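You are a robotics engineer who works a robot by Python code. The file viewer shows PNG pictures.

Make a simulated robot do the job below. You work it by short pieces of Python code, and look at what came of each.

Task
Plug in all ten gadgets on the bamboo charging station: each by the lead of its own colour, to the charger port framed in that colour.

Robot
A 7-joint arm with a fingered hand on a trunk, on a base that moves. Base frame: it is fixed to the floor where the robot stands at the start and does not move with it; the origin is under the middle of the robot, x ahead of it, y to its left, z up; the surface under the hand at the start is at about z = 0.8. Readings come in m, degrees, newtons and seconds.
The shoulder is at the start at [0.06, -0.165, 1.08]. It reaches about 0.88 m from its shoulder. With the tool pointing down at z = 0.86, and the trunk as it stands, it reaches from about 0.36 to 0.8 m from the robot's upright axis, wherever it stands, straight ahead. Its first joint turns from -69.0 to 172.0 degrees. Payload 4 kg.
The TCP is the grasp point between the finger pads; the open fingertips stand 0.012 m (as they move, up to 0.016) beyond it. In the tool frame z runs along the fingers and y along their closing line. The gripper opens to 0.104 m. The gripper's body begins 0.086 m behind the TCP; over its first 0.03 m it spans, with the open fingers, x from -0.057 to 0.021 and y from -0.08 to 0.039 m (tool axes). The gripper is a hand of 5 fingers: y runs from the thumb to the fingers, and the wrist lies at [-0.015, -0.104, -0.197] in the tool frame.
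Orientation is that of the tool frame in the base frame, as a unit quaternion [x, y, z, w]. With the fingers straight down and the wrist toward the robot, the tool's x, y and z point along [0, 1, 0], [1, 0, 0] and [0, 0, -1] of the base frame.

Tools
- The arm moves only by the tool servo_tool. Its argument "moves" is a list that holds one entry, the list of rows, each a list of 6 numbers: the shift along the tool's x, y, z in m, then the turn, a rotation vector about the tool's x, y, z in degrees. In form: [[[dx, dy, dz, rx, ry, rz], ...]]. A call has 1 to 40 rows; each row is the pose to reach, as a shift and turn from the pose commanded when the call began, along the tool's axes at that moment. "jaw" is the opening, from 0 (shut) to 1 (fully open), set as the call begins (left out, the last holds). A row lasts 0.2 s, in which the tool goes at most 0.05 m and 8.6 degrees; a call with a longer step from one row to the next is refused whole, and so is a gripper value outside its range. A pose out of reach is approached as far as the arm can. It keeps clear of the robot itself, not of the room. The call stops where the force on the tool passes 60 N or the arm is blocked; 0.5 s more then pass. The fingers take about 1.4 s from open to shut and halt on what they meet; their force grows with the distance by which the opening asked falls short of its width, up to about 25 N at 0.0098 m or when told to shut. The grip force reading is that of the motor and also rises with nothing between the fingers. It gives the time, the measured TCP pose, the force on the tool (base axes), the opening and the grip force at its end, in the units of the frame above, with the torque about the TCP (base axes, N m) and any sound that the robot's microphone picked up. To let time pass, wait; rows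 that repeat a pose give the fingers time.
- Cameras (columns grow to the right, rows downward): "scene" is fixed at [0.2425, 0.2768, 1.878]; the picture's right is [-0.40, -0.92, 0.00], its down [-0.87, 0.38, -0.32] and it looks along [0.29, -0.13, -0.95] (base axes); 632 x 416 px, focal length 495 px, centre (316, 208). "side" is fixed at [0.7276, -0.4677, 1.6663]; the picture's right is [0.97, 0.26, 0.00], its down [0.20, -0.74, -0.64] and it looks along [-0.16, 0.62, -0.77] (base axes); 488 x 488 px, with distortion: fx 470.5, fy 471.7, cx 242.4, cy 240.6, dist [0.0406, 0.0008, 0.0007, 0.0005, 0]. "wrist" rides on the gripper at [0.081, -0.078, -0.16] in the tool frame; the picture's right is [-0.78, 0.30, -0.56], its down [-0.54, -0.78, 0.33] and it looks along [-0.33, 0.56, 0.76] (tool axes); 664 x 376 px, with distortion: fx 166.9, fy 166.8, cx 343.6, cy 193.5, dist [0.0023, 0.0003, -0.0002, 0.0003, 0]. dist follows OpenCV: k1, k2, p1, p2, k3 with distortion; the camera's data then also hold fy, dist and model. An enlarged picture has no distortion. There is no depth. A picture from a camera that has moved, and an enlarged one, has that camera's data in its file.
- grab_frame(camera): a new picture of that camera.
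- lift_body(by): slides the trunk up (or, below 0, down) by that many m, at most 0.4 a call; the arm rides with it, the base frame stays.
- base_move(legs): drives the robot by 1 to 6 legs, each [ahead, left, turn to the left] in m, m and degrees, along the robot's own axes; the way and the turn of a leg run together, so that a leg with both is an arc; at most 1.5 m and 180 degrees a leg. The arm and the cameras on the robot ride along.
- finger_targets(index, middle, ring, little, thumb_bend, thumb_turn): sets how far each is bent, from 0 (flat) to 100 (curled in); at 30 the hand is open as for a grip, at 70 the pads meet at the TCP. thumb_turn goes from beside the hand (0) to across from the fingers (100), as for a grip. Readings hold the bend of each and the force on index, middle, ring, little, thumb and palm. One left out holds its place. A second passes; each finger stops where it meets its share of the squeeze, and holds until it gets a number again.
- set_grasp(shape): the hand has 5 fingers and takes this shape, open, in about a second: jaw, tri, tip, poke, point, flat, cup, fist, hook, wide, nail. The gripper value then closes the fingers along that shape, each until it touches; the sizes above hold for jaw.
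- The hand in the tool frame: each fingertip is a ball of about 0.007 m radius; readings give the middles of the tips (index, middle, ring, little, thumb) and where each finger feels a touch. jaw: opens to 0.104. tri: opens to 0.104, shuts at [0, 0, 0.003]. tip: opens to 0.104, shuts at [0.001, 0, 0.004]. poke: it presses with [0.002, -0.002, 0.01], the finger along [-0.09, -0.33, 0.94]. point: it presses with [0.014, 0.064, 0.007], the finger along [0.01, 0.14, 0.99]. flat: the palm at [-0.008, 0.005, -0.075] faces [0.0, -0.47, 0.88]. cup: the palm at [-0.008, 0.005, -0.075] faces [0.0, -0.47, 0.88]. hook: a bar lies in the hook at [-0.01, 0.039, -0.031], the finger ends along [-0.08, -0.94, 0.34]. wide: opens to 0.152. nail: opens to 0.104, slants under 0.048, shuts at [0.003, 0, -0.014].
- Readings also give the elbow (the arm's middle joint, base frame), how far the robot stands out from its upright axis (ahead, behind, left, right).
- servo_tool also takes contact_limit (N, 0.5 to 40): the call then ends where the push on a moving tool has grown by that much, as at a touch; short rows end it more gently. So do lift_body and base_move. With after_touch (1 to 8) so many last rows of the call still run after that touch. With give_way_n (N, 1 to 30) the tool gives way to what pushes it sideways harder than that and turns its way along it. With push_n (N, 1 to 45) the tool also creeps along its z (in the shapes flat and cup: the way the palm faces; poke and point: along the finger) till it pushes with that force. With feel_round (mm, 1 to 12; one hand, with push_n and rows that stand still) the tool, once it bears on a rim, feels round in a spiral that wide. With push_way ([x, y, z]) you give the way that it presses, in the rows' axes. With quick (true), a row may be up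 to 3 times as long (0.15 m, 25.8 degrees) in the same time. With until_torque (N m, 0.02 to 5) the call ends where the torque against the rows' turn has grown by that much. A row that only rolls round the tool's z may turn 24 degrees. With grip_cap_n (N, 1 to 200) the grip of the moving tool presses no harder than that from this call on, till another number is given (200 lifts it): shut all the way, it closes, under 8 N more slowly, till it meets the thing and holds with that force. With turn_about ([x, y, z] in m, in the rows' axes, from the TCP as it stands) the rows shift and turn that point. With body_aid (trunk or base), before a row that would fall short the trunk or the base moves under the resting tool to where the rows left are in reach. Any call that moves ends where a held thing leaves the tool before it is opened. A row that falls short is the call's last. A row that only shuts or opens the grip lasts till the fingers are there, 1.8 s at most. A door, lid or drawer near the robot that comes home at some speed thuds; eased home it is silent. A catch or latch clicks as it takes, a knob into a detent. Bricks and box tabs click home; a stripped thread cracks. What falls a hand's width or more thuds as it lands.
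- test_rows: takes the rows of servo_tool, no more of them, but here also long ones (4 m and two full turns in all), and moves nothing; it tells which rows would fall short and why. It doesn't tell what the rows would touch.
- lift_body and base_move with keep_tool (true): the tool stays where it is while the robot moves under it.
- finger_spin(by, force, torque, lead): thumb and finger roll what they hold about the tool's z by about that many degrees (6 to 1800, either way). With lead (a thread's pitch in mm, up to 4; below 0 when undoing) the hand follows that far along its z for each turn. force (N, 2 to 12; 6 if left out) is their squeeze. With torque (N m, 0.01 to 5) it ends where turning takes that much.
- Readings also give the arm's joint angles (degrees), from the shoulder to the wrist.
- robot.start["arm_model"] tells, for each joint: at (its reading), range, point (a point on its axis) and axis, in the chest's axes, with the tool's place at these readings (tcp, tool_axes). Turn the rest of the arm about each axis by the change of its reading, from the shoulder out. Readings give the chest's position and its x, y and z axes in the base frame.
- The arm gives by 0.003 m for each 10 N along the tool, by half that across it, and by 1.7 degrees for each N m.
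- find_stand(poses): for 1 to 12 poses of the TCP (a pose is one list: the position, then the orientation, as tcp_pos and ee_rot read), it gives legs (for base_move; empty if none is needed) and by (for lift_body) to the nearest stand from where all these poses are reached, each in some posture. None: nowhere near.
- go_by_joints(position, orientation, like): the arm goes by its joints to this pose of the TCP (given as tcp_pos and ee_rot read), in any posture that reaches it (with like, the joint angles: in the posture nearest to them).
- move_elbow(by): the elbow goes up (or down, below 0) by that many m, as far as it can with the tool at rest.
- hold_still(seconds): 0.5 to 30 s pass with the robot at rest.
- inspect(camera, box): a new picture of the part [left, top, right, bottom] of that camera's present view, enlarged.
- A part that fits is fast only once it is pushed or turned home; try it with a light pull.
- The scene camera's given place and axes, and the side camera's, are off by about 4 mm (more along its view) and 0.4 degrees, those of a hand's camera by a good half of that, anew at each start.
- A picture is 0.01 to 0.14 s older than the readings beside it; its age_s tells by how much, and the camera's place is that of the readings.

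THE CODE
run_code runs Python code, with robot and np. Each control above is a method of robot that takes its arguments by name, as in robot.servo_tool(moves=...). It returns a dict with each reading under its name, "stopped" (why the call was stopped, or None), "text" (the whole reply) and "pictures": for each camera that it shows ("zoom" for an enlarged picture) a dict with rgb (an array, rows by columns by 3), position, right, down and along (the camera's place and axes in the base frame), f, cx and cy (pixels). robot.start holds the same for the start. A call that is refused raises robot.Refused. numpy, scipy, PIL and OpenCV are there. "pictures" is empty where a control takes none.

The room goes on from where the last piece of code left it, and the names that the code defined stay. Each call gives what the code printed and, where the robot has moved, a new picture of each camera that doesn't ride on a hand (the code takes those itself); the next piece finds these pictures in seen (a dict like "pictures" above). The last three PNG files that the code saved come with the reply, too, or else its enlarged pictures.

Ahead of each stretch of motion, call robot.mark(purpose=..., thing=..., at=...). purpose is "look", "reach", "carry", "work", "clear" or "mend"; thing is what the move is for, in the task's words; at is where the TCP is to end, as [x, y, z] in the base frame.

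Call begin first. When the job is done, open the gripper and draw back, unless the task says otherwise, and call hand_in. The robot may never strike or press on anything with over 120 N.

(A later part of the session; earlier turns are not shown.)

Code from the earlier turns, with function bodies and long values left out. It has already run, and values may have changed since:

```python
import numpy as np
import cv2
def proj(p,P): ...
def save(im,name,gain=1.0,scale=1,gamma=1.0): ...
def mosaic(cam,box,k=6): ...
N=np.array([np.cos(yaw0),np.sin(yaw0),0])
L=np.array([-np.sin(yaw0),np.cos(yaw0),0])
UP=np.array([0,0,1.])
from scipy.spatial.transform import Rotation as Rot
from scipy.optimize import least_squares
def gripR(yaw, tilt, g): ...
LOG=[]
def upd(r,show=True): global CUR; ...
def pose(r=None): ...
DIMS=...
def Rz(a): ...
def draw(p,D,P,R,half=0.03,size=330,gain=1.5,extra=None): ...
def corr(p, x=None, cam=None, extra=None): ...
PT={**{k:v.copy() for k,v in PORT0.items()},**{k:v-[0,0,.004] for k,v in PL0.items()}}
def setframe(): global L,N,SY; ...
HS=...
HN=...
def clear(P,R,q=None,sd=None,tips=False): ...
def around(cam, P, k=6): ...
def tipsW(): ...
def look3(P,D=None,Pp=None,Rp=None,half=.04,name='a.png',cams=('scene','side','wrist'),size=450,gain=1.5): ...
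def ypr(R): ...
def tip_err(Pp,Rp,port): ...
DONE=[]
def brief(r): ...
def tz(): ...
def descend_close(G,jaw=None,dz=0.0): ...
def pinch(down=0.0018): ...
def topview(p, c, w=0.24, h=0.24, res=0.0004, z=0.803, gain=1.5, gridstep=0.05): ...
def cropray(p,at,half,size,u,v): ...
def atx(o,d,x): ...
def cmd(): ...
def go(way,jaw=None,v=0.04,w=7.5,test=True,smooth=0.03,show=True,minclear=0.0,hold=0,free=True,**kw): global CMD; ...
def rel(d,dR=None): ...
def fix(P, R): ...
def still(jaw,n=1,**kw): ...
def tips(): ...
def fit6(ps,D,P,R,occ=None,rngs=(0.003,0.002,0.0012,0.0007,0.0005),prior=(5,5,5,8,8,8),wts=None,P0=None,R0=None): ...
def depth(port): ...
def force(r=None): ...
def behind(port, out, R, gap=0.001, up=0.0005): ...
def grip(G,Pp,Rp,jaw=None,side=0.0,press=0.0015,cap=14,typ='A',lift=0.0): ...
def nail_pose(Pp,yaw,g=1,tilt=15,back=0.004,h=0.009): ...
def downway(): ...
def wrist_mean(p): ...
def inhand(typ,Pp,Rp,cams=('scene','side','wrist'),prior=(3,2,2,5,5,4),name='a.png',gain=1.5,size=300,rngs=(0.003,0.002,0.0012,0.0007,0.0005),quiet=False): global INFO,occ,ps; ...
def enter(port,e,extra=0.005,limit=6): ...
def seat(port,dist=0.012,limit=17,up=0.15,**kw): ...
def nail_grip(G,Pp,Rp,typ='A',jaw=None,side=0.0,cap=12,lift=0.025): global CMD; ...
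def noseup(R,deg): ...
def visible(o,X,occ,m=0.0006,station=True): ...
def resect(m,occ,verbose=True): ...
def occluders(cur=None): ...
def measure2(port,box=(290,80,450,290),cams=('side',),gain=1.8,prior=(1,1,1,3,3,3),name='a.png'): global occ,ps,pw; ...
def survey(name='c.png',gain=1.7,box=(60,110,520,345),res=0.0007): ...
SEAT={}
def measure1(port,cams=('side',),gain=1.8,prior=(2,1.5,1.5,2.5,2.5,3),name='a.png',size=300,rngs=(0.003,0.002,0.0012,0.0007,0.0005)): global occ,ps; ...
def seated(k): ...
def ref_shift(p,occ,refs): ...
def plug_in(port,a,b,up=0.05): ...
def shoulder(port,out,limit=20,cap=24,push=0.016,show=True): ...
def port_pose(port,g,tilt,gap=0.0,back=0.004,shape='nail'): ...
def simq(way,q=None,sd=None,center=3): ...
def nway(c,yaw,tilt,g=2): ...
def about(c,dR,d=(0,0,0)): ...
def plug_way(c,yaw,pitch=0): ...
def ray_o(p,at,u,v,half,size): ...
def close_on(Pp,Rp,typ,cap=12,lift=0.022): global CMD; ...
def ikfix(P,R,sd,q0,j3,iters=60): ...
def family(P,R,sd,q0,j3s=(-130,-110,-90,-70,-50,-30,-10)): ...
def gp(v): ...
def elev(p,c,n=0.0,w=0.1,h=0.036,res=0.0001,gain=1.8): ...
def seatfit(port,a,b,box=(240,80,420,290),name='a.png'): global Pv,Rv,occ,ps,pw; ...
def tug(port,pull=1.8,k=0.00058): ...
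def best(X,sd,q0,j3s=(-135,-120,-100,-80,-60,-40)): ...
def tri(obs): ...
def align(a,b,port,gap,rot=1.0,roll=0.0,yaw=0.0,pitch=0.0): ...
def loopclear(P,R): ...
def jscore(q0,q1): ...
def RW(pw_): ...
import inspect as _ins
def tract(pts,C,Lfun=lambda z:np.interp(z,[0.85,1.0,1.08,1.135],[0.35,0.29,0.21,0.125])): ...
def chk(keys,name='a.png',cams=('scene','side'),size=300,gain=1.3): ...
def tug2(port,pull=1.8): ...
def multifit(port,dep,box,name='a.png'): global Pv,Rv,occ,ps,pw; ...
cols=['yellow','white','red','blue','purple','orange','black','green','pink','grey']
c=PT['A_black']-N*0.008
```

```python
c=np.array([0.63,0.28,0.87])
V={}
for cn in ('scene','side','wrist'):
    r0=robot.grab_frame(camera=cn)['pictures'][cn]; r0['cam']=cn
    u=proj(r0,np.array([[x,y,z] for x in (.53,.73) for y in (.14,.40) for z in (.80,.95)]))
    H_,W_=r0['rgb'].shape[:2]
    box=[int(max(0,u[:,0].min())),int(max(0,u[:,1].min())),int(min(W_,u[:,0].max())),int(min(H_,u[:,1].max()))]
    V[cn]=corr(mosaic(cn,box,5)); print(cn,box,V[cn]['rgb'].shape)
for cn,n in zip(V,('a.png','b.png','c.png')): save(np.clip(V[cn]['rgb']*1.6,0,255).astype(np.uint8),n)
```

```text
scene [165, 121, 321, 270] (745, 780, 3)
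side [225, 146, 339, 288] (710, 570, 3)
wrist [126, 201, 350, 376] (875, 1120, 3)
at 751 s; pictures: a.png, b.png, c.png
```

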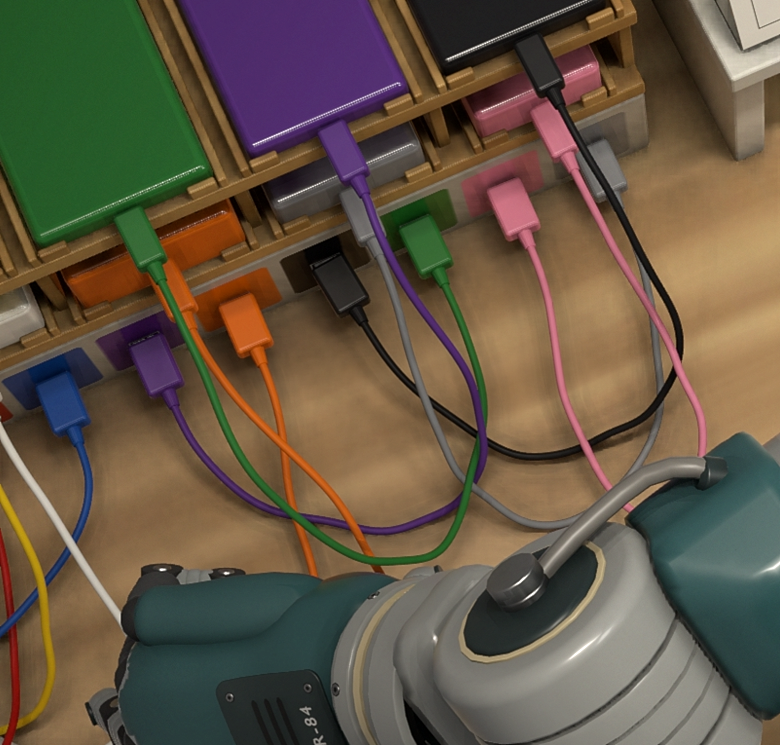

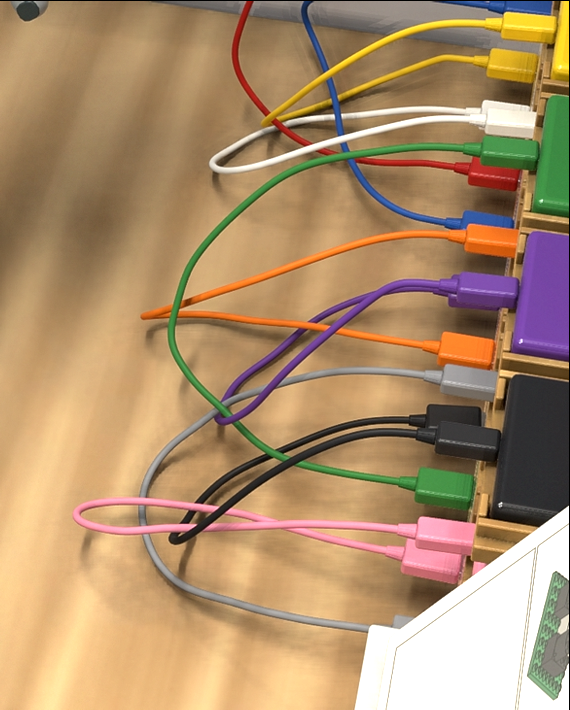

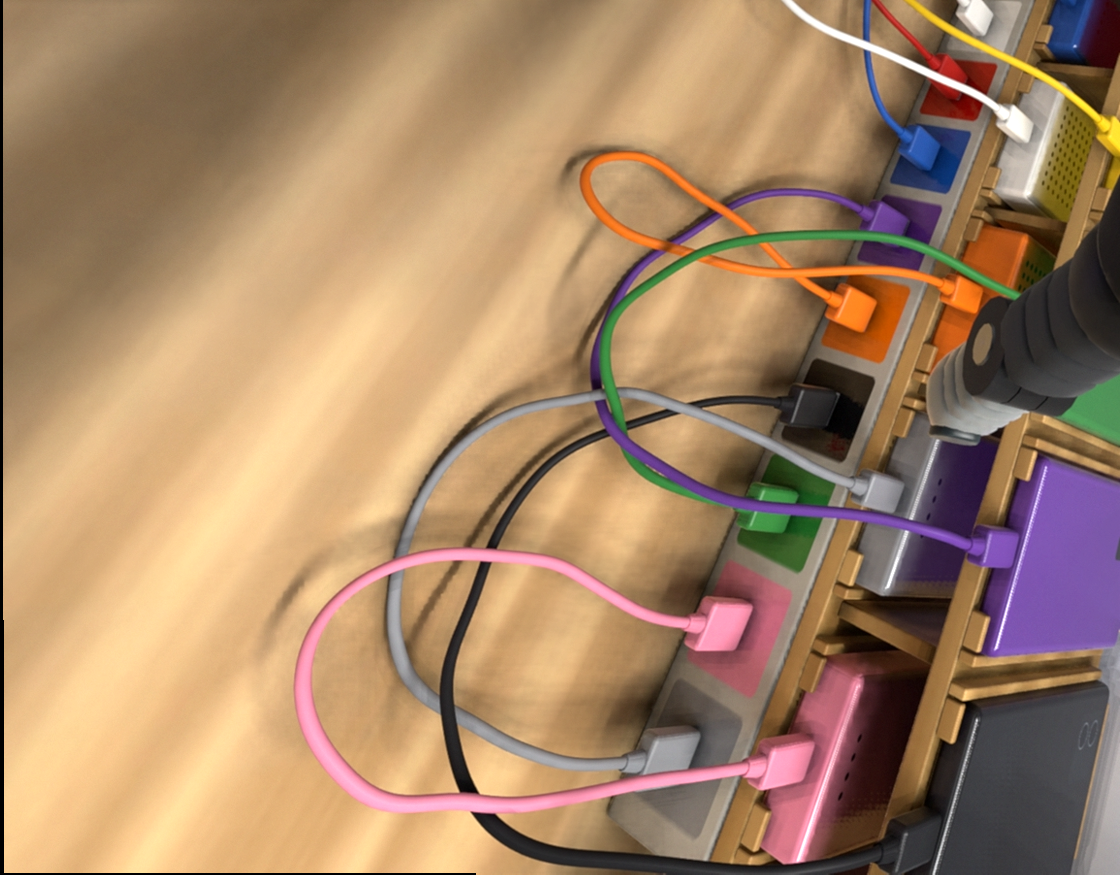

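```python
from scipy.interpolate import BSpline
from scipy.spatial import cKDTree
PLs={'green':{'scene':[(160,272),(190,340),(215,415),(245,475),(295,517),(345,552),(400,561),(445,545),(470,485),(484,420),(472,345),(443,285)],
 'side':[(468,149),(400,147),(330,158),(270,185),(215,235),(180,290),(173,340),(190,380),(230,420),(280,458),(340,475),(400,482)],
 'wrist':[(1015,295),(950,260),(880,238),(800,235),(720,247),(660,275),(615,320),(606,370),(620,430),(645,472),(700,497),(740,510)]},
'orange':{'scene':[(195,322),(215,370),(270,430),(330,490),(378,570),(313,575),(292,505),(283,440),(275,395),(262,360)],
 'side':[(450,237),(380,238),(320,256),(250,279),(190,300),(143,316),(190,315),(250,320),(320,328),(380,338),(428,346)],
 'wrist':[(940,283),(880,271),(790,272),(720,262),(640,240),(595,205),(585,175),(620,156),(660,168),(730,215),(790,265),(830,298)]},
'purple':{'scene':[(362,190),(385,250),(415,310),(460,365),(482,420),(478,480),(440,515),(380,530),(300,518),(240,490),(195,445),(173,403)],
 'side':[(440,285),(390,287),(345,318),(300,355),(265,392),(230,421),(218,413),(240,378),(290,340),(335,308),(390,290),(440,290)],
 'wrist':[(970,545),(900,522),(820,511),(740,502),(680,478),(620,435),(598,390),(603,330),(640,270),(700,225),(770,193),(820,195),(860,210)]},
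'grey':{'scene':[(378,252),(402,320),(420,385),(445,455),(475,490),(530,523),(575,522),(640,460),(660,400),(650,300),(640,250)],
 'side':[(428,376),(360,370),(300,378),(240,396),(190,428),(152,470),(142,520),(160,570),(210,598),(300,618),(375,628)],
 'wrist':[(850,483),(790,455),(720,420),(650,395),(600,395),(520,410),(460,445),(415,510),(393,590),(400,670),(450,715),(540,757),(620,765)]}}
nC=9; kn=np.r_[[0]*3,np.linspace(0,1,nC-2),[1]*3]; Bm=BSpline.design_matrix(np.linspace(0,1,160),kn,3).toarray()
STR={}
for col,pl in PLs.items():
    c0=PT['C_'+col]-N*0.033; c1=PT['A_'+col]-N*0.034
    t=np.linspace(0,1,nC); X0=c0[None]*(1-t[:,None])+c1[None]*t[:,None]-N*(0.125*np.sin(np.pi*t)**0.8)[:,None]; X0[:,2]-=0.02*np.sin(np.pi*t); X0=np.nan_to_num(X0); X0[-1]=c1
    def build(x): return np.vstack([c0,x.reshape(-1,3),c1])
    def res(x):
        Cc=build(x); X=Bm@Cc; o=[]
        for cn,pts in pl.items():
            u=proj(V[cn],X); pts=np.array(pts,float); A_,B_=u[:-1],u[1:]; d=B_-A_
            s=np.clip(((pts[:,None]-A_[None])*d[None]).sum(2)/(d*d).sum(1)[None],0,1)
            o.append(np.linalg.norm(A_[None]+s[...,None]*d[None]-pts[:,None],axis=2).min(1)/3)
        return np.r_[np.concatenate(o),np.diff(Cc,2,axis=0).ravel()*25]
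    s=least_squares(res,X0[1:-1].ravel(),loss='soft_l1'); X=Bm@build(s.x); STR[col]=X
    print(col,round(s.cost,1),'len',round(np.linalg.norm(np.diff(X,axis=0),axis=1).sum(),3)); print(np.round((X[::16]-PT['A_black'])@Rz(SY)*1e3).astype(int).tolist())
ims=[]
for cn in V:
    im=np.clip(V[cn]['rgb']*1.5,0,255).astype(np.uint8).copy()
    for X in STR.values():
        for u in proj(V[cn],X[::3]): cv2.circle(im,(int(u[0]),int(u[1])),2,(0,255,255),-1)
    ims.append(cv2.resize(im,(int(im.shape[1]*520/im.shape[0]),520)))
save(np.hstack(ims),'a.png')
```

```text
green 9.2 len 0.331
[[-29, 66, 113], [-73, 64, 103], [-101, 65, 87], [-121, 59, 71], [-138, 49, 53], [-150, 35, 35], [-154, 17, 19], [-146, -1, 7], [-126, -18, 0], [-95, -37, -4]]
orange 41.0 len 1.307
[[-29, 66, 57], [-301, 3, -28], [-452, -13, -80], [-558, -19, -111], [-630, -20, -128], [-653, -18, -134], [-605, -11, -128], [-516, 4, -113], [-404, 30, -88], [-257, 63, -50]]
purple 7.8 len 0.33
[[-29, -24, 113], [-76, -28, 77], [-93, -34, 51], [-105, -34, 28], [-116, -29, 6], [-124, -17, -11], [-126, 4, -22], [-120, 28, -26], [-104, 52, -25], [-81, 76, -16]]
grey 6.7 len 0.332
[[-29, -24, 51], [-90, -14, 27], [-122, -15, 1], [-143, -29, -17], [-152, -47, -27], [-151, -67, -31], [-141, -89, -31], [-130, -106, -27], [-115, -115, -20], [-86, -125, -9]]
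at 751 s; pictures: a.png
```

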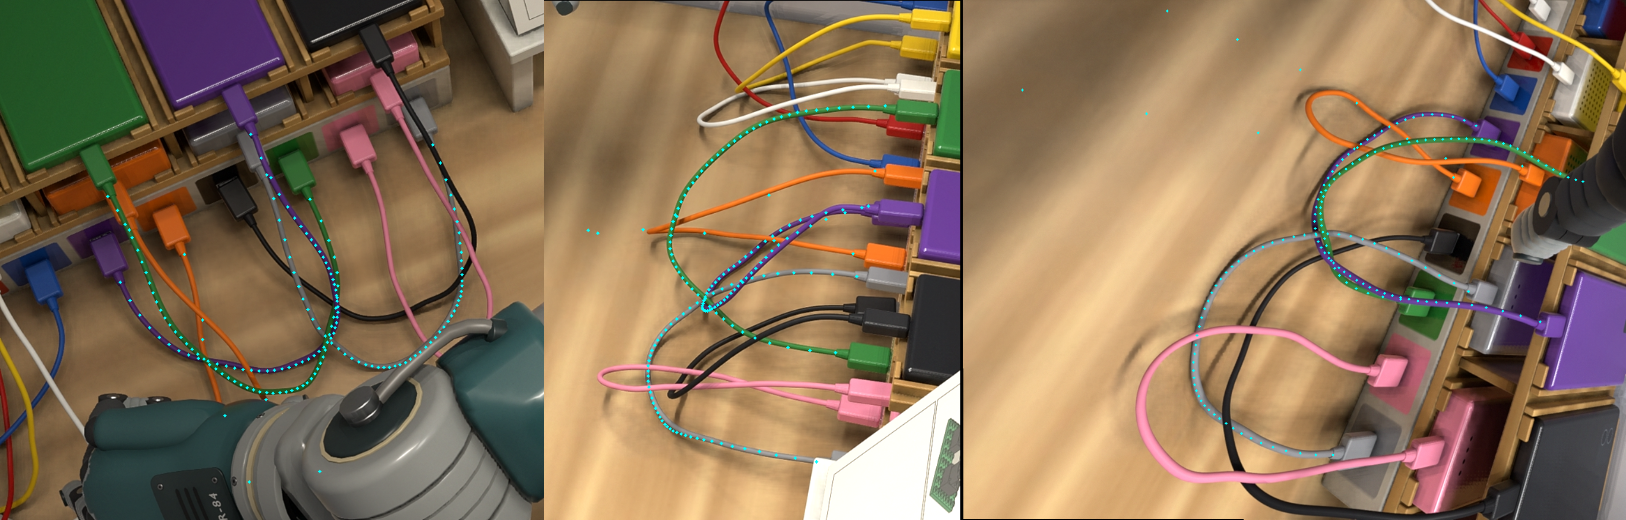

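```python
col='orange'; pl=PLs[col]; o=PT['A_black']; Rs=Rz(SY)
c0=PT['C_'+col]-N*0.033; c1=PT['A_'+col]-N*0.034
X0=np.array([[-60,64,50],[-100,50,25],[-145,35,0],[-185,45,-15],[-150,65,-22],[-100,55,-18],[-60,46,-4]])*1e-3@Rs.T+o
def res2(x):
    X=Bm@build(x); return np.r_[res(x),(np.linalg.norm(np.diff(X,axis=0),axis=1).sum()-0.331)*500]
s=least_squares(res2,X0.ravel(),loss='soft_l1',x_scale=0.01); X=Bm@build(s.x); STR[col]=X; print(round(s.cost,1),np.round((X[::12]-o)@Rs*1e3).astype(int).tolist())
# rigid plugs as point clouds
def plugpts(k):
    D=DIMS[k[0]]; g=np.array([[x,y,z] for x in np.linspace(-2*D['a']-0.0005,0,7) for y in np.linspace(-D['b'],D['b'],4) for z in (-D['c'],0,D['c'])]+[[-0.026-x,y,z] for x in (0.003,0.006,0.009) for y,z in ((.003,0),(-.003,0),(0,.003),(0,-.003))])
    return g@Rs.T+PT[k]
RIG={k:plugpts(k) for k in ('C_grey','C_purple','C_orange','C_green','A_orange','A_green')}
def room(P,R):
    C=HS[:,:3]@R.T+P; out=[]
    for k,X in list(STR.items())+list(RIG.items()):
        d=np.linalg.norm(C[:,None]-X[None],axis=2).min(1)-HS[:,3]-(0.002 if k in STR else 0)
        out.append((round(float(d.min())*1e3,1),k,HN[int(d.argmin())]))
    c=clear(P,R)[0]; out.append((round(c[0]*1e3,1),c[1],c[2]))
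    return sorted(out)
TH=np.array([.003,-.008,-.0148]); IX=np.array([.003,.0075,-.013])
best=[]
tgt=PT['A_black']-N*(0.001+0.0254+0.0075)+L*0.0
for yaw in range(-50,21,5):
    for tilt in (25,35,45,55,65):
        for roll in (-25,-15,-5,5,15):
            R_=Rz(SY+yaw)@Rot.from_euler('x',roll,degrees=True).as_matrix()@gripR(0,tilt,2)
            for nm,pt,lat in (('thumb',TH,0.007),('mid',(TH+IX)/2,-0.002)):
                P_=tgt+L*lat+UP*0.002-R_@pt
                rm=room(P_,R_); best.append((rm[0][0],yaw,tilt,roll,nm,rm[:4]))
best.sort(key=lambda t:-t[0])
for b_ in best[:12]: print(b_)
print()
for b_ in [b_ for b_ in best if b_[4]=='mid' and abs(b_[1])<=20][:6]: print(b_)
```

```text
13.1 [[-29, 66, 57], [-76, 54, 50], [-108, 42, 39], [-131, 35, 23], [-150, 34, 7], [-165, 37, -4], [-175, 43, -8], [-178, 50, -9], [-172, 57, -10], [-158, 61, -12], [-140, 63, -16], [-117, 61, -17], [-90, 56, -11], [-48, 47, -2]]
(-4.5, -50, 35, 15, 'thumb', [(-4.5, 'orange', 'iknk'), (-2.3, 'station', 'ring1'), (2.1, 'grey', 'thb2'), (2.4, 'C_orange', 'iknk')])
(-4.5, -10, 65, -5, 'mid', [(-4.5, 'purple', 'palm3'), (-2.6, 'grey', 'thb2'), (0.1, 'orange', 'palm1'), (4.3, 'table', 'cam')])
(-4.6, -45, 35, 15, 'thumb', [(-4.6, 'orange', 'iknk'), (-1.9, 'station', 'ring1'), (-1.6, 'grey', 'thb2'), (-1.3, 'purple', 'palm3')])
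(-4.6, -5, 65, -15, 'mid', [(-4.6, 'grey', 'thb2'), (-2.7, 'purple', 'palm3'), (-0.3, 'orange', 'palm1'), (8.1, 'A_orange', 'ipip')])
(-5.1, -30, 45, 5, 'thumb', [(-5.1, 'orange', 'palm1'), (-5.0, 'grey', 'thb2'), (2.3, 'station', 'ring1'), (4.2, 'purple', 'palm3')])
(-5.1, 5, 65, -25, 'mid', [(-5.1, 'purple', 'palm3'), (-4.8, 'orange', 'lknk'), (-3.6, 'grey', 'thb2'), (13.8, 'A_orange', 'mid')])
(-5.4, -15, 35, -15, 'thumb', [(-5.4, 'C_orange', 'lknk'), (-5.2, 'orange', 'palm1'), (-5.2, 'station', 'lit1'), (-2.5, 'grey', 'thb2')])
(-5.5, -15, 35, -25, 'mid', [(-5.5, 'grey', 'thb2'), (-4.8, 'station', 'lit1'), (-3.8, 'A_orange', 'ipip'), (-3.8, 'orange', 'palm1')])
(-5.8, -50, 45, 5, 'mid', [(-5.8, 'orange', 'palm1'), (-4.0, 'grey', 'thb2'), (2.9, 'station', 'ring1'), (3.6, 'C_grey', 'lit1')])
(-5.8, 0, 65, -5, 'thumb', [(-5.8, 'grey', 'thb2'), (-5.6, 'purple', 'palm3'), (-3.6, 'orange', 'palm1'), (3.2, 'table', 'cam')])
(-5.9, -40, 35, 15, 'thumb', [(-5.9, 'purple', 'palm3'), (-5.3, 'grey', 'thb2'), (-4.3, 'orange', 'iknk'), (-1.4, 'station', 'ring1')])
(-5.9, -25, 35, -5, 'thumb', [(-5.9, 'station', 'lit1'), (-4.7, 'orange', 'iknk'), (-4.3, 'grey', 'thb2'), (0.5, 'purple', 'palm3')])

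(-4.5, -10, 65, -5, 'mid', [(-4.5, 'purple', 'palm3'), (-2.6, 'grey', 'thb2'), (0.1, 'orange', 'palm1'), (4.3, 'table', 'cam')])
(-4.6, -5, 65, -15, 'mid', [(-4.6, 'grey', 'thb2'), (-2.7, 'purple', 'palm3'), (-0.3, 'orange', 'palm1'), (8.1, 'A_orange', 'ipip')])
(-5.1, 5, 65, -25, 'mid', [(-5.1, 'purple', 'palm3'), (-4.8, 'orange', 'lknk'), (-3.6, 'grey', 'thb2'), (13.8, 'A_orange', 'mid')])
(-5.5, -15, 35, -25, 'mid', [(-5.5, 'grey', 'thb2'), (-4.8, 'station', 'lit1'), (-3.8, 'A_orange', 'ipip'), (-3.8, 'orange', 'palm1')])
(-6.6, -20, 55, 5, 'mid', [(-6.6, 'grey', 'thb2'), (-6.3, 'purple', 'palm3'), (3.3, 'orange', 'palm1'), (8.0, 'A_orange', 'ipip')])
(-6.6, -15, 65, -5, 'mid', [(-6.6, 'grey', 'thb2'), (-5.7, 'orange', 'palm1'), (0.9, 'purple', 'palm3'), (3.6, 'A_orange', 'ipip')])
at 751 s; pictures: none, as the robot has not moved
```

```python
MID=np.array([.0028,0.0,-.014])
cand=[]
for yaw in (-22,-18,-14,-10):
    for tilt in (52,56,60):
        for roll in (-8,-4,0,4):
            R_=Rz(SY+yaw)@Rot.from_euler('x',roll,degrees=True).as_matrix()@gripR(0,tilt,2)
            idx=np.array([.0028,.011,-.0127])
            P_=PT['A_black']-N*0.0335+L*0.008+UP*0.003-R_@idx
            rm=room(P_,R_); rig=min(x[0] for x in rm if x[1] not in STR)
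            cand.append((rm[0][0],rig,yaw,tilt,roll,rm[:5],P_,R_))
cand.sort(key=lambda t:-(t[0]+0.3*min(t[1],8)))
for c_ in cand[:6]: print(c_[:6])
Pk,Rk=cand[0][6:]
for dN,dL,dU in ((0,0,1),(-.3,0,1),(-.6,0,1),(-.3,.1,1),(-.3,-.1,1),(-.6,.15,1),(-1,.2,1)):
    d=N*dN+L*dL+UP*dU
    print((dN,dL),[ (room(Pk-N*0.005+d*h,Rk)[0][0],room(Pk-N*0.005+d*h,Rk)[0][1][:2]) for h in (0.01,0.02,0.035,0.05,0.07,0.09,0.11)])
```

```text
(-4.4, 9.9, -14, 60, 0, [(-4.4, 'grey', 'thb2'), (-3.2, 'purple', 'palm3'), (2.5, 'orange', 'palm1'), (9.6, 'green', 'thb1'), (9.9, 'A_orange', 'ipip')])
(-4.9, 10.5, -10, 60, -4, [(-4.9, 'purple', 'palm3'), (-3.3, 'grey', 'thb2'), (4.6, 'orange', 'palm1'), (10.5, 'A_orange', 'ipip'), (10.9, 'green', 'thb1')])
(-5.6, 10.3, -14, 56, 0, [(-5.6, 'purple', 'palm3'), (-4.8, 'grey', 'thb2'), (4.3, 'orange', 'iknk'), (9.8, 'green', 'thb1'), (10.3, 'A_orange', 'ipip')])
(-5.6, 9.5, -10, 60, -8, [(-5.6, 'grey', 'thb2'), (-2.0, 'purple', 'palm3'), (1.9, 'orange', 'palm1'), (9.5, 'A_orange', 'ipip'), (13.3, 'green', 'thb1')])
(-6.0, 10.3, -18, 56, 4, [(-6.0, 'grey', 'thb2'), (-3.8, 'purple', 'palm3'), (3.4, 'orange', 'iknk'), (9.0, 'green', 'thb1'), (10.3, 'A_orange', 'ipip')])
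(-6.0, 9.4, -10, 56, -8, [(-6.0, 'grey', 'thb2'), (-4.0, 'purple', 'palm3'), (4.4, 'orange', 'palm1'), (9.4, 'A_orange', 'ipip'), (13.6, 'green', 'thb1')])
(0, 0) [(-6.0, 'pu'), (-9.5, 'pu'), (-12.2, 'pu'), (-7.1, 'pu'), (-2.2, 'pu'), (-4.9, 'pu'), (10.8, 'pu')]
(-0.3, 0) [(-8.0, 'pu'), (-10.9, 'pu'), (-5.0, 'pu'), (0.7, 'pu'), (-7.1, 'pu'), (11.4, 'pu'), (26.9, 'gr')]
(-0.6, 0) [(-9.7, 'pu'), (-8.9, 'pu'), (3.7, 'pu'), (-7.6, 'pu'), (9.3, 'pu'), (24.7, 'gr'), (40.1, 'gr')]
(-0.3, 0.1) [(-7.3, 'pu'), (-8.9, 'pu'), (-3.0, 'pu'), (2.4, 'pu'), (-3.5, 'pu'), (10.2, 'gr'), (19.1, 'gr')]
(-0.3, -0.1) [(-8.7, 'pu'), (-12.9, 'pu'), (-6.2, 'pu'), (0.7, 'pu'), (-3.4, 'pu'), (13.6, 'pu'), (32.4, 'pu')]
(-0.6, 0.15) [(-8.4, 'pu'), (-8.4, 'or'), (0.9, 'gr'), (-0.3, 'pu'), (10.9, 'gr'), (13.7, 'gr'), (32.0, 'gr')]
(-1, 0.2) [(-9.3, 'or'), (-6.0, 'or'), (-4.9, 'gr'), (4.3, 'gr'), (5.1, 'gr'), (28.0, 'gr'), (55.5, 'gr')]
at 751 s; pictures: none, as the robot has not moved
```

```python
Rk=Rz(SY-14)@gripR(0,58,2); idx=np.array([.0028,.011,-.0127])
Pk=PT['A_black']-N*0.0335+L*0.008+UP*0.003-Rk@idx
d=-N*0.45+L*0.15+UP
P0k=Pk-N*0.005
wayK=[(P0k+d*0.13,Rk),(P0k+d*0.07,Rk),(P0k+d*0.018,Rk)]
q=simq(wayK+[(Pk,Rk)]); print(room(Pk,Rk)[:7])
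robot.mark(purpose='mend',thing='black lead, charger plug: press it flush',at=[float(v) for v in Pk])
r=go(wayK[:2],v=0.03,jaw=0.065,minclear=0.0); tips()
r=go(wayK[2:],v=0.008,contact_limit=3,minclear=0.0,test=False); tips()
print(np.round((tipsW()[[0,4]]-PT['A_black'])@Rz(SY)*1e3,1))
ps=look3(PT['A_black']-N*.03+UP*0.01,half=.06,size=450,gain=2.0)
```

```text
5 [0.65 0.3  0.92] [  4.  57. -49. 102. -37. -47.  35.] 0.0
   9 [0.7  0.29 0.83] [  7.  46. -48.  75. -57. -32.  52.] 0.0
  worst (0.02, 'table', 'cam', 9)
[(-4.6, 'grey', 'thb2'), (-4.3, 'purple', 'palm3'), (4.1, 'orange', 'palm1'), (9.7, 'green', 'thb1'), (10.1, 'A_orange', 'ipip'), (14.4, 'A_green', 'thb1'), (14.6, 'C_grey', 'lit2')]
t 753.7 stop None tcp [0.6606, 0.2934, 0.8992] F [-0.1, -0.5, -0.1] w 0.0059 gf 0.1 ff [0.1, 0.0, 0.0, 0.0, 0.1, 0.1] q [  5.  55. -50.  97. -40. -44.  38.]
   tips [0.0038, 0.0117, -0.0128] [0.0028, -0.0116, -0.0143] touch None
t 756.6 stop None tcp [0.6831, 0.2894, 0.8464] F [-0.6, -0.5, 0.7] w 0.0071 gf 0.1 ff [0.0, 0.0, 0.0, 0.0, 0.0, 0.0] q [  6.  48. -48.  82. -52. -36.  47.]
   tips [0.0038, 0.0117, -0.0128] [0.0022, -0.0124, -0.0158] touch None
[[-47.1  12.1  20.8]
 [-54.6 -10.9  23.7]]
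at 757 s; pictures: scene, side, a.png
```

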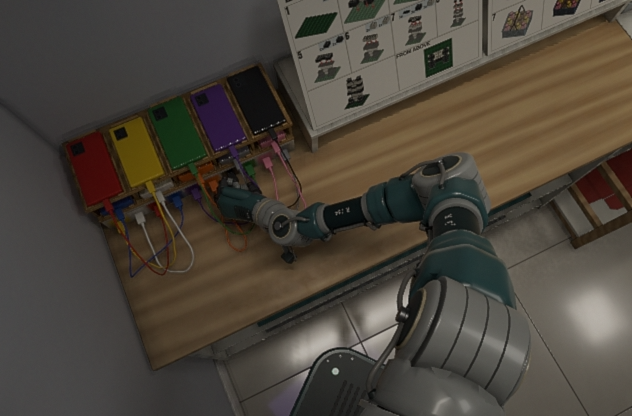

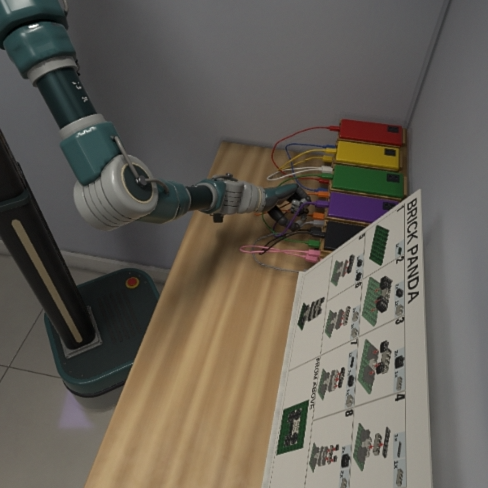

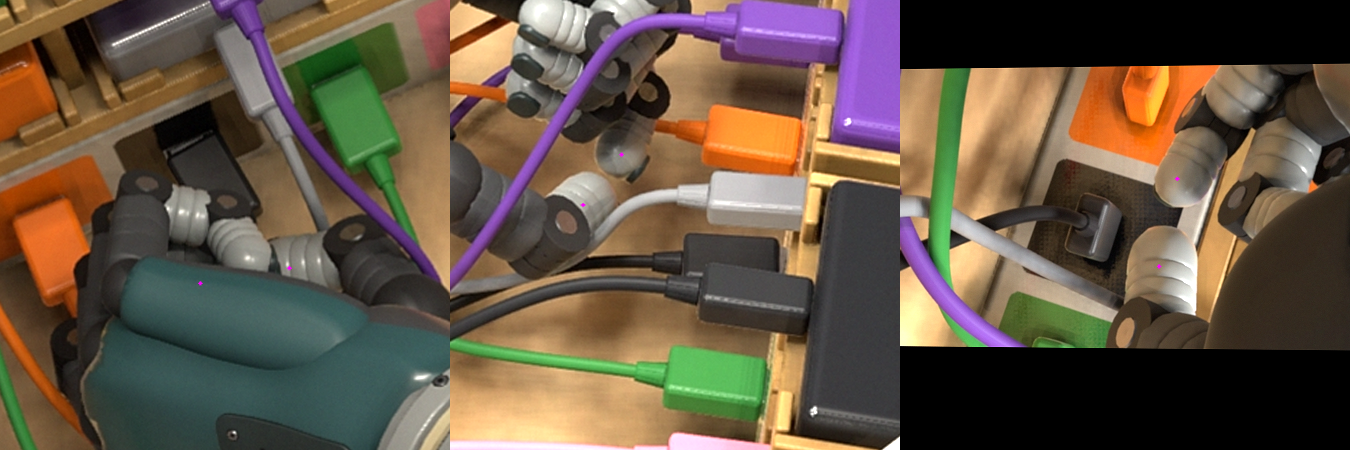

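```python
e=pose()[0]-cmd()[0]; print(np.round(e*1e3,1))
r=go([(P0k+d*0.007-N*0.001-0.5*e,Rk),(P0k-0.5*e-L*0.0005,Rk)],v=0.004,contact_limit=2.5,minclear=-0.002,test=False,smooth=0.003); tips()
print(np.round((tipsW()[[0,4]]-PT['A_black'])@Rz(SY)*1e3,1))
ps=look3(PT['A_black']-N*.03+UP*0.012,half=.05,size=450,gain=2.4)
```

```text
[-0.   0.4  0.4]
t 758.4 stop None tcp [0.692, 0.287, 0.8274] F [-0.2, -0.1, 0.2] w 0.0074 gf 0.1 ff [0.0, 0.0, 0.0, 0.0, 0.1, 0.0] q [  6.  46. -48.  76. -57. -33.  51.]
   tips [0.0038, 0.0117, -0.0128] [0.0028, -0.0109, -0.0146] touch None
[[-38.3   9.4   1.8]
 [-44.7 -12.3   3.7]]
at 758 s; pictures: scene, side, a.png
```

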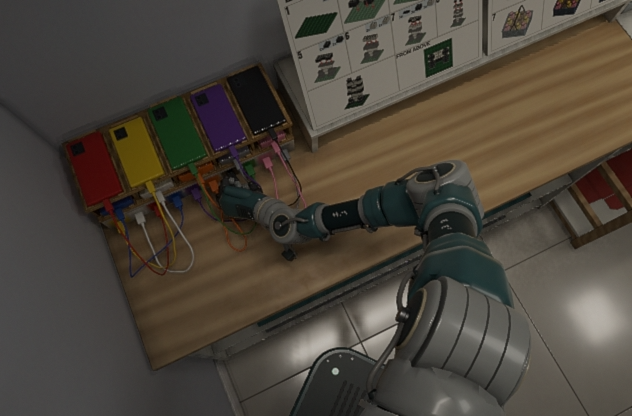

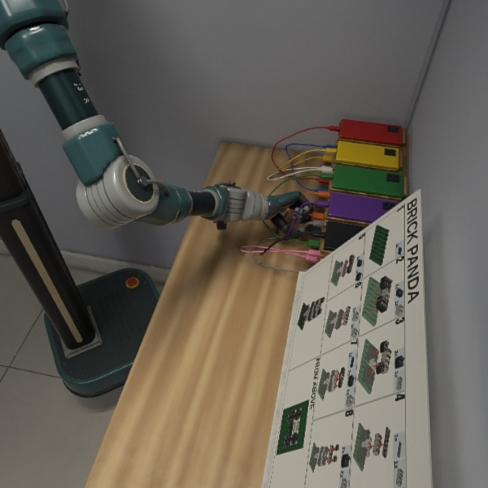

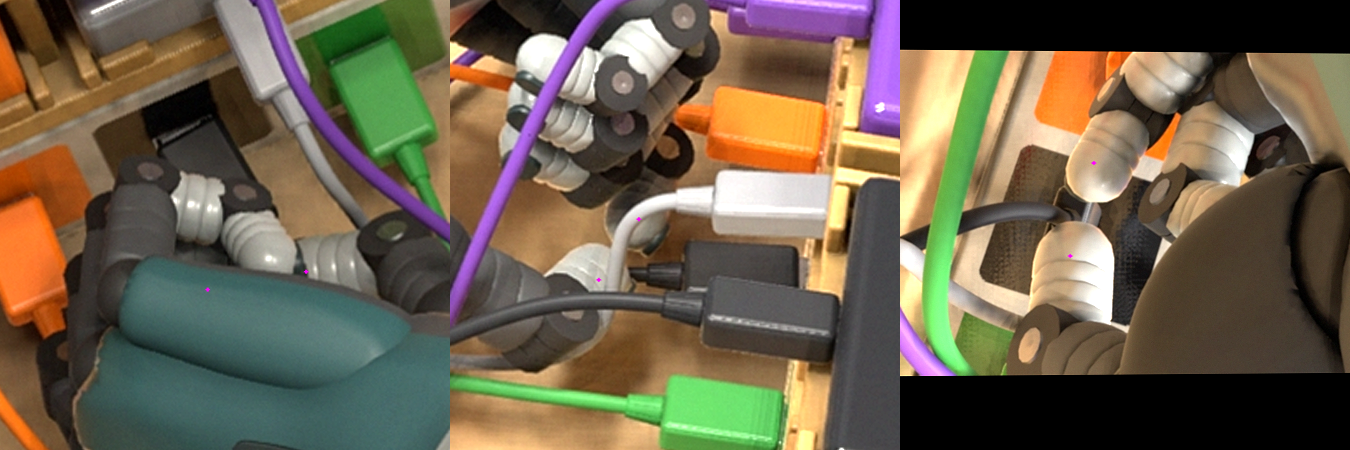

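```python
P,R=cmd()
r=go([(P+N*0.0035-L*0.002+UP*0.0003,R),(P+N*0.0155-L*0.0008+UP*0.0008,R)],v=0.0015,smooth=0,contact_limit=11,test=False,minclear=-0.015,free=False); print('F',force()); tips()
print(np.round((tipsW()[[0,4]]-PT['A_black'])@Rz(SY)*1e3,1))
c=PT['A_black']-N*0.010
save(np.hstack([draw(around(cn,c),None,c,None,half=.03,size=450,gain=g) for cn,g in (('scene',3.0),('side',2.2),('wrist',2.0))]),'c.png')
```

```text
t 761.8 stop stopped in row 13: the force on the tool changed by as much as was asked; the commanded pose now lies on the row's line, as far along as the tool got tcp [0.6975, 0.2887, 0.8279] F [-5.8, -1.8, 1.8] w 0.0061 gf 0.0 ff [6.6, 0.1, 0.1, 0.1, 0.0, 0.0] q [  7.  46. -48.  75. -58. -31.  52.]
F [-5.9 -1.6  1.8]
   tips [0.0035, 0.0111, -0.013] [0.002, -0.0107, -0.0157] touch [[0.0, 0.0101, -0.0071], None]
[[-33.1  10.1   2.8]
 [-39.5 -10.8   5.4]]
at 762 s; pictures: scene, side, c.png
```

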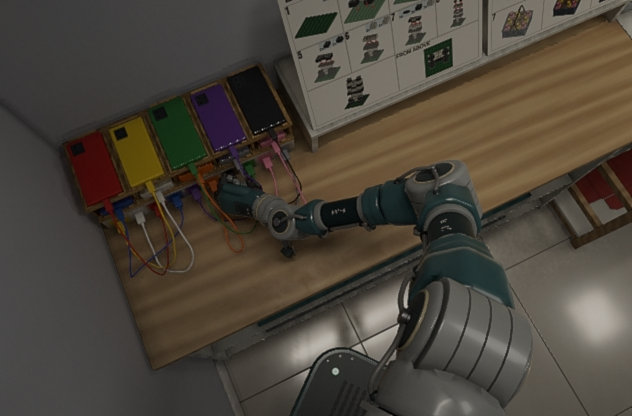

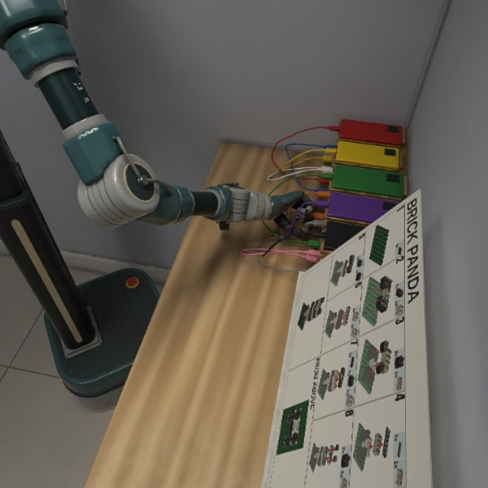

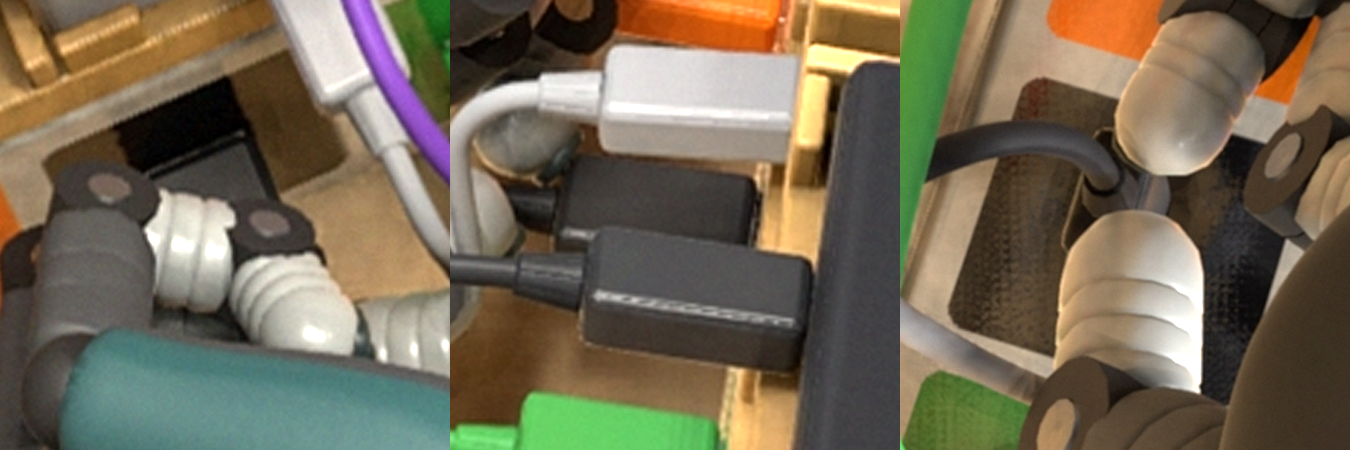

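```python
P,R=cmd()
robot.mark(purpose='clear',thing='black lead, charger plug',at=[0.49,0.33,1.03])
r=go([(P-N*0.012,R),(P0k-N*0.002+d*0.02,Rk),(P0k+d*0.085,Rk)],v=0.014,smooth=0.004,minclear=-0.005,test=False); tips()
r=go([(P0k+d*0.14,Rk),(np.array([0.49,0.33,1.04]),Rz(SY-10)@gripR(0,45,2))],v=0.03,jaw=1.0)
chk(['A_'+c for c in cols[:5]],name='a.png',size=260,gain=1.6)
chk(['A_'+c for c in cols[5:]],name='a.png',size=260,gain=1.6)
chk(['C_red','C_yellow','C_green','C_purple','C_black'],name='b.png',size=260,gain=1.7)
chk(['C_blue','C_white','C_orange','C_grey','C_pink'],name='b.png',size=260,gain=1.7)
mm=mosaic('scene',[55,50,330,300],4); save(np.clip(mm['rgb']*1.7,0,255).astype(np.uint8),'c.png')
print([(l['time'],l['heard']) for l in LOG if l.get('heard') and l['time']>740])
```

```text
t 764.2 stop None tcp [0.6565, 0.2975, 0.9122] F [-0.4, 0.1, -0.7] w 0.0082 gf 0.1 ff [0.0, 0.0, 0.0, 0.0, 0.1, 0.2] q [  3.  55. -47. 100. -39. -45.  35.]
   tips [0.0035, 0.0111, -0.013] [0.002, -0.0107, -0.0157] touch None
t 766.4 stop None tcp [0.4926, 0.3308, 1.0397] F [-0.3, -0.3, 0.5] w 0.0945 gf 0.1 ff [0.0, 0.0, 0.0, 0.1, 0.0, 0.0] q [  1.  62. -48. 140. -17. -69.  20.]
A_yellow tip [ 8.5   1.54 -1.36] ypr [ 7.4 -3.8  4.1] [0.3  0.88] [144, 119]
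A_white tip [ 8.73 -0.01  0.8 ] ypr [ 1.6  0.9 -0.7] [0.54 0.57] [147, 118]
A_red tip [8.55 0.27 0.36] ypr [0.4 2.4 4.1] [0.76 0.87] [146, 119]
A_blue tip [8.75 0.35 0.45] ypr [ 2.4 -0.4 -2.9] [0.85 0.82] [145, 119]
A_purple tip [8.5  0.42 0.52] ypr [ 3.3  4.9 -0.4] [0.96 0.61] [148, 120]
A_orange tip [ 8.4  -0.34  2.34] ypr [ 0.3  3.7 -0.4] [0.48 0.73] [146, 119]
A_black tip [ 8.82 -0.04 -2.05] ypr [ 2.3 -0.8  2.6] [0.77 0.56] [142, 118]
A_green tip [8.84 0.16 0.55] ypr [2.7 1.  0.1] [0.75 1.  ] [144, 119]
A_pink tip [ 8.23 -0.26  0.38] ypr [ 0.1 -0.1  3.6] [0.68 0.72] [143, 123]
A_grey tip [ 8.52 -0.2   0.7 ] ypr [1.1 1.4 0.8] [0.76 0.29] [144, 120]
C_red tip [5.83 0.42 0.19] ypr [ 5.   0.  -6.6] [0.72 0.96] [103, 112]
C_yellow tip [5.2  0.48 0.3 ] ypr [ 4.4  1.4 -1.5] [0.88 0.96] [112, 114]
C_green tip [ 6.13 -0.55  0.04] ypr [ 4.6  0.9 -1.6] [0.93 0.99] [108, 113]
C_purple tip [ 5.83 -0.38 -0.02] ypr [4.3 0.9 2.3] [0.94 0.64] [109, 109]
C_black tip [7.19 0.22 0.87] ypr [ 2.7  1.2 -4.1] [0.99 0.81] [99, 109]
C_blue tip [ 5.75 -0.13 -0.75] ypr [ 5.  -3.7 -1.2] [0.87 0.73] [104, 103]
C_white tip [ 6.   -0.17 -0.97] ypr [ 3.8  0.8 -6.1] [0.65 0.41] [106, 103]
C_orange tip [ 5.5  -0.43 -0.03] ypr [ 5.5  1.6 -0.8] [0.45 0.62] [112, 104]
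C_grey tip [ 5.55  1.31 -0.  ] ypr [3.3 3.1 3.1] [0.47 1.  ] [113, 106]
C_pink tip [ 5.65  0.64 -0.24] ypr [ 3.9  1.  -3.4] [0.74 0.8 ] [110, 106]
[(743.1, 'snap')]
at 781 s; pictures: scene, side, a.png, b.png, c.png
```

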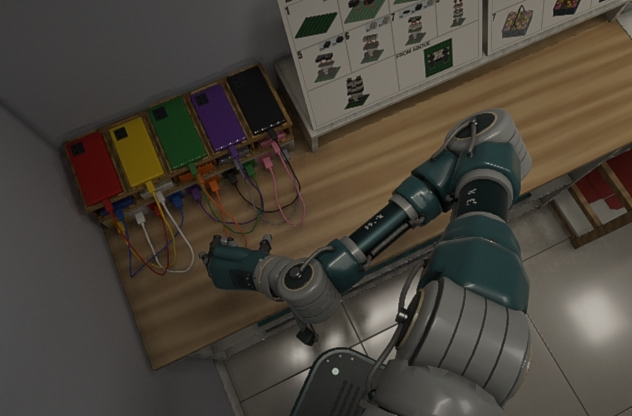

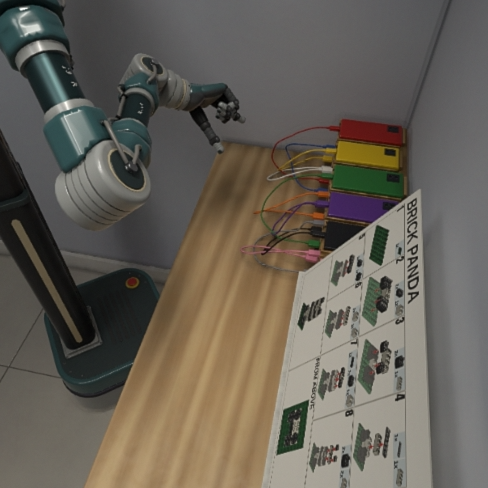

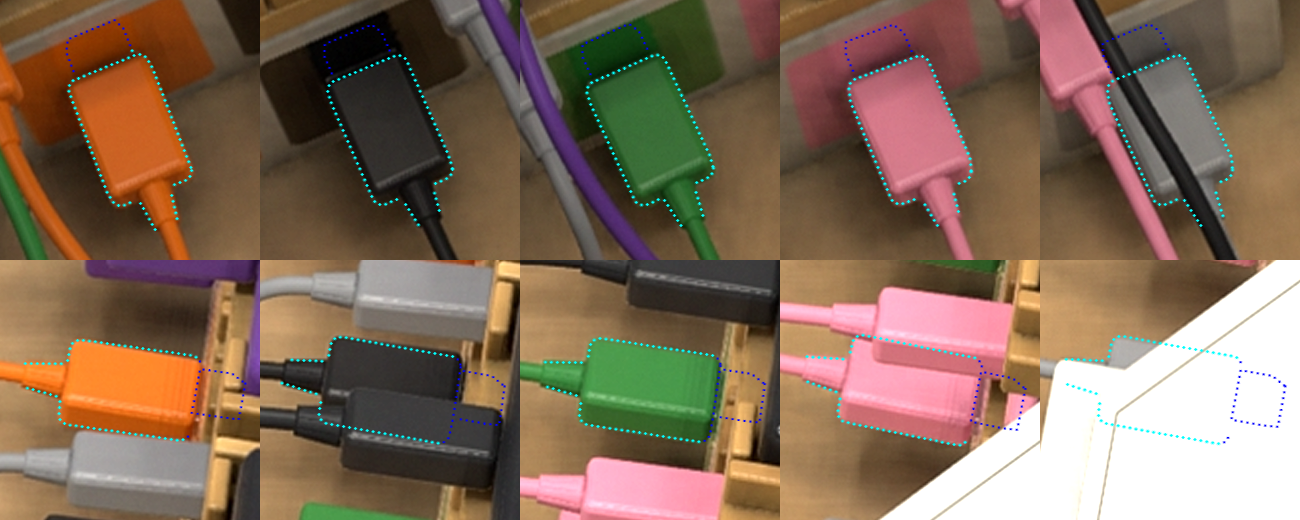

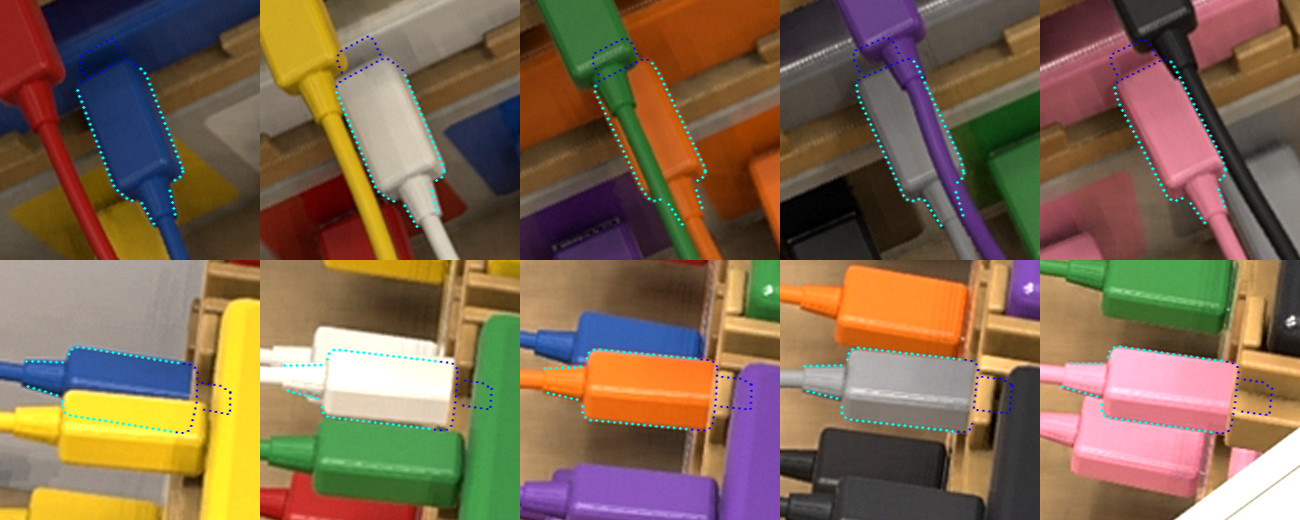

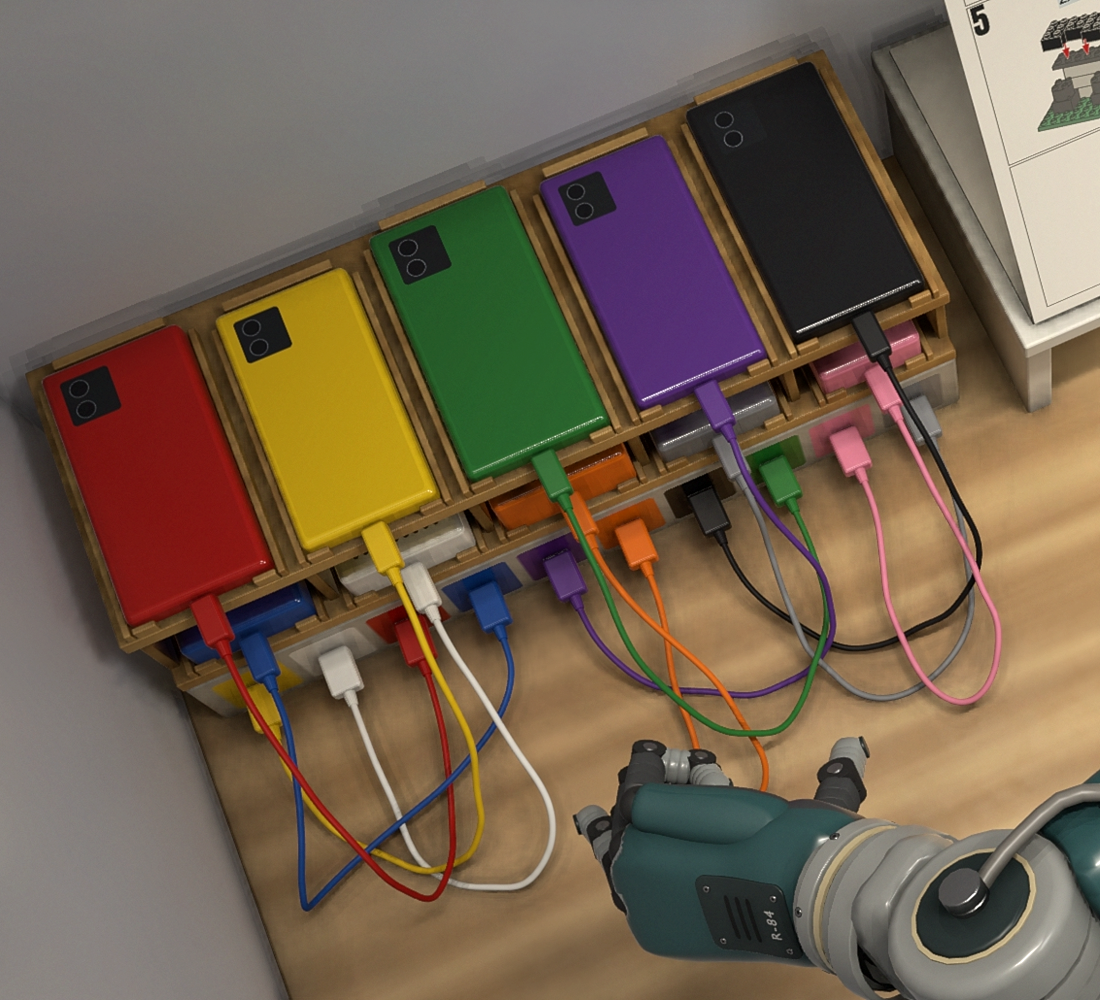

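```python
r=upd(robot.hold_still(seconds=1.0)); print(r.get('heard'))
rows_=[]
for cn in ('scene','side'):
    a0=robot.start['pictures'][cn]['rgb']; a1=robot.grab_frame(camera=cn)['pictures'][cn]['rgb']
    im=np.hstack([a0,a1]); rows_.append(cv2.resize(im,(1264,int(im.shape[0]*1264/im.shape[1]))))
save(np.clip(np.vstack(rows_)*1.4,0,255).astype(np.uint8),'a.png')
print(sorted(DONE),len(DONE),clear(*pose())[0])
```

```text
t 784.0 stop None tcp [0.4923, 0.3313, 1.0392] F [0.4, 0.9, 0.2] w 0.0945 gf 0.1 ff [0.0, 0.0, 0.0, 0.1, 0.1, 0.0] q [  1.  62. -48. 140. -17. -69.  20.]
None
['A_black', 'A_blue', 'A_green', 'A_grey', 'A_orange', 'A_pink', 'A_purple', 'A_red', 'A_white', 'A_yellow', 'C_black', 'C_blue', 'C_green', 'C_grey', 'C_orange', 'C_pink', 'C_purple', 'C_red', 'C_white', 'C_yellow'] 20 (0.21308156897880637, 'wall', 'iknk')
at 784 s; pictures: scene, side, a.png
```

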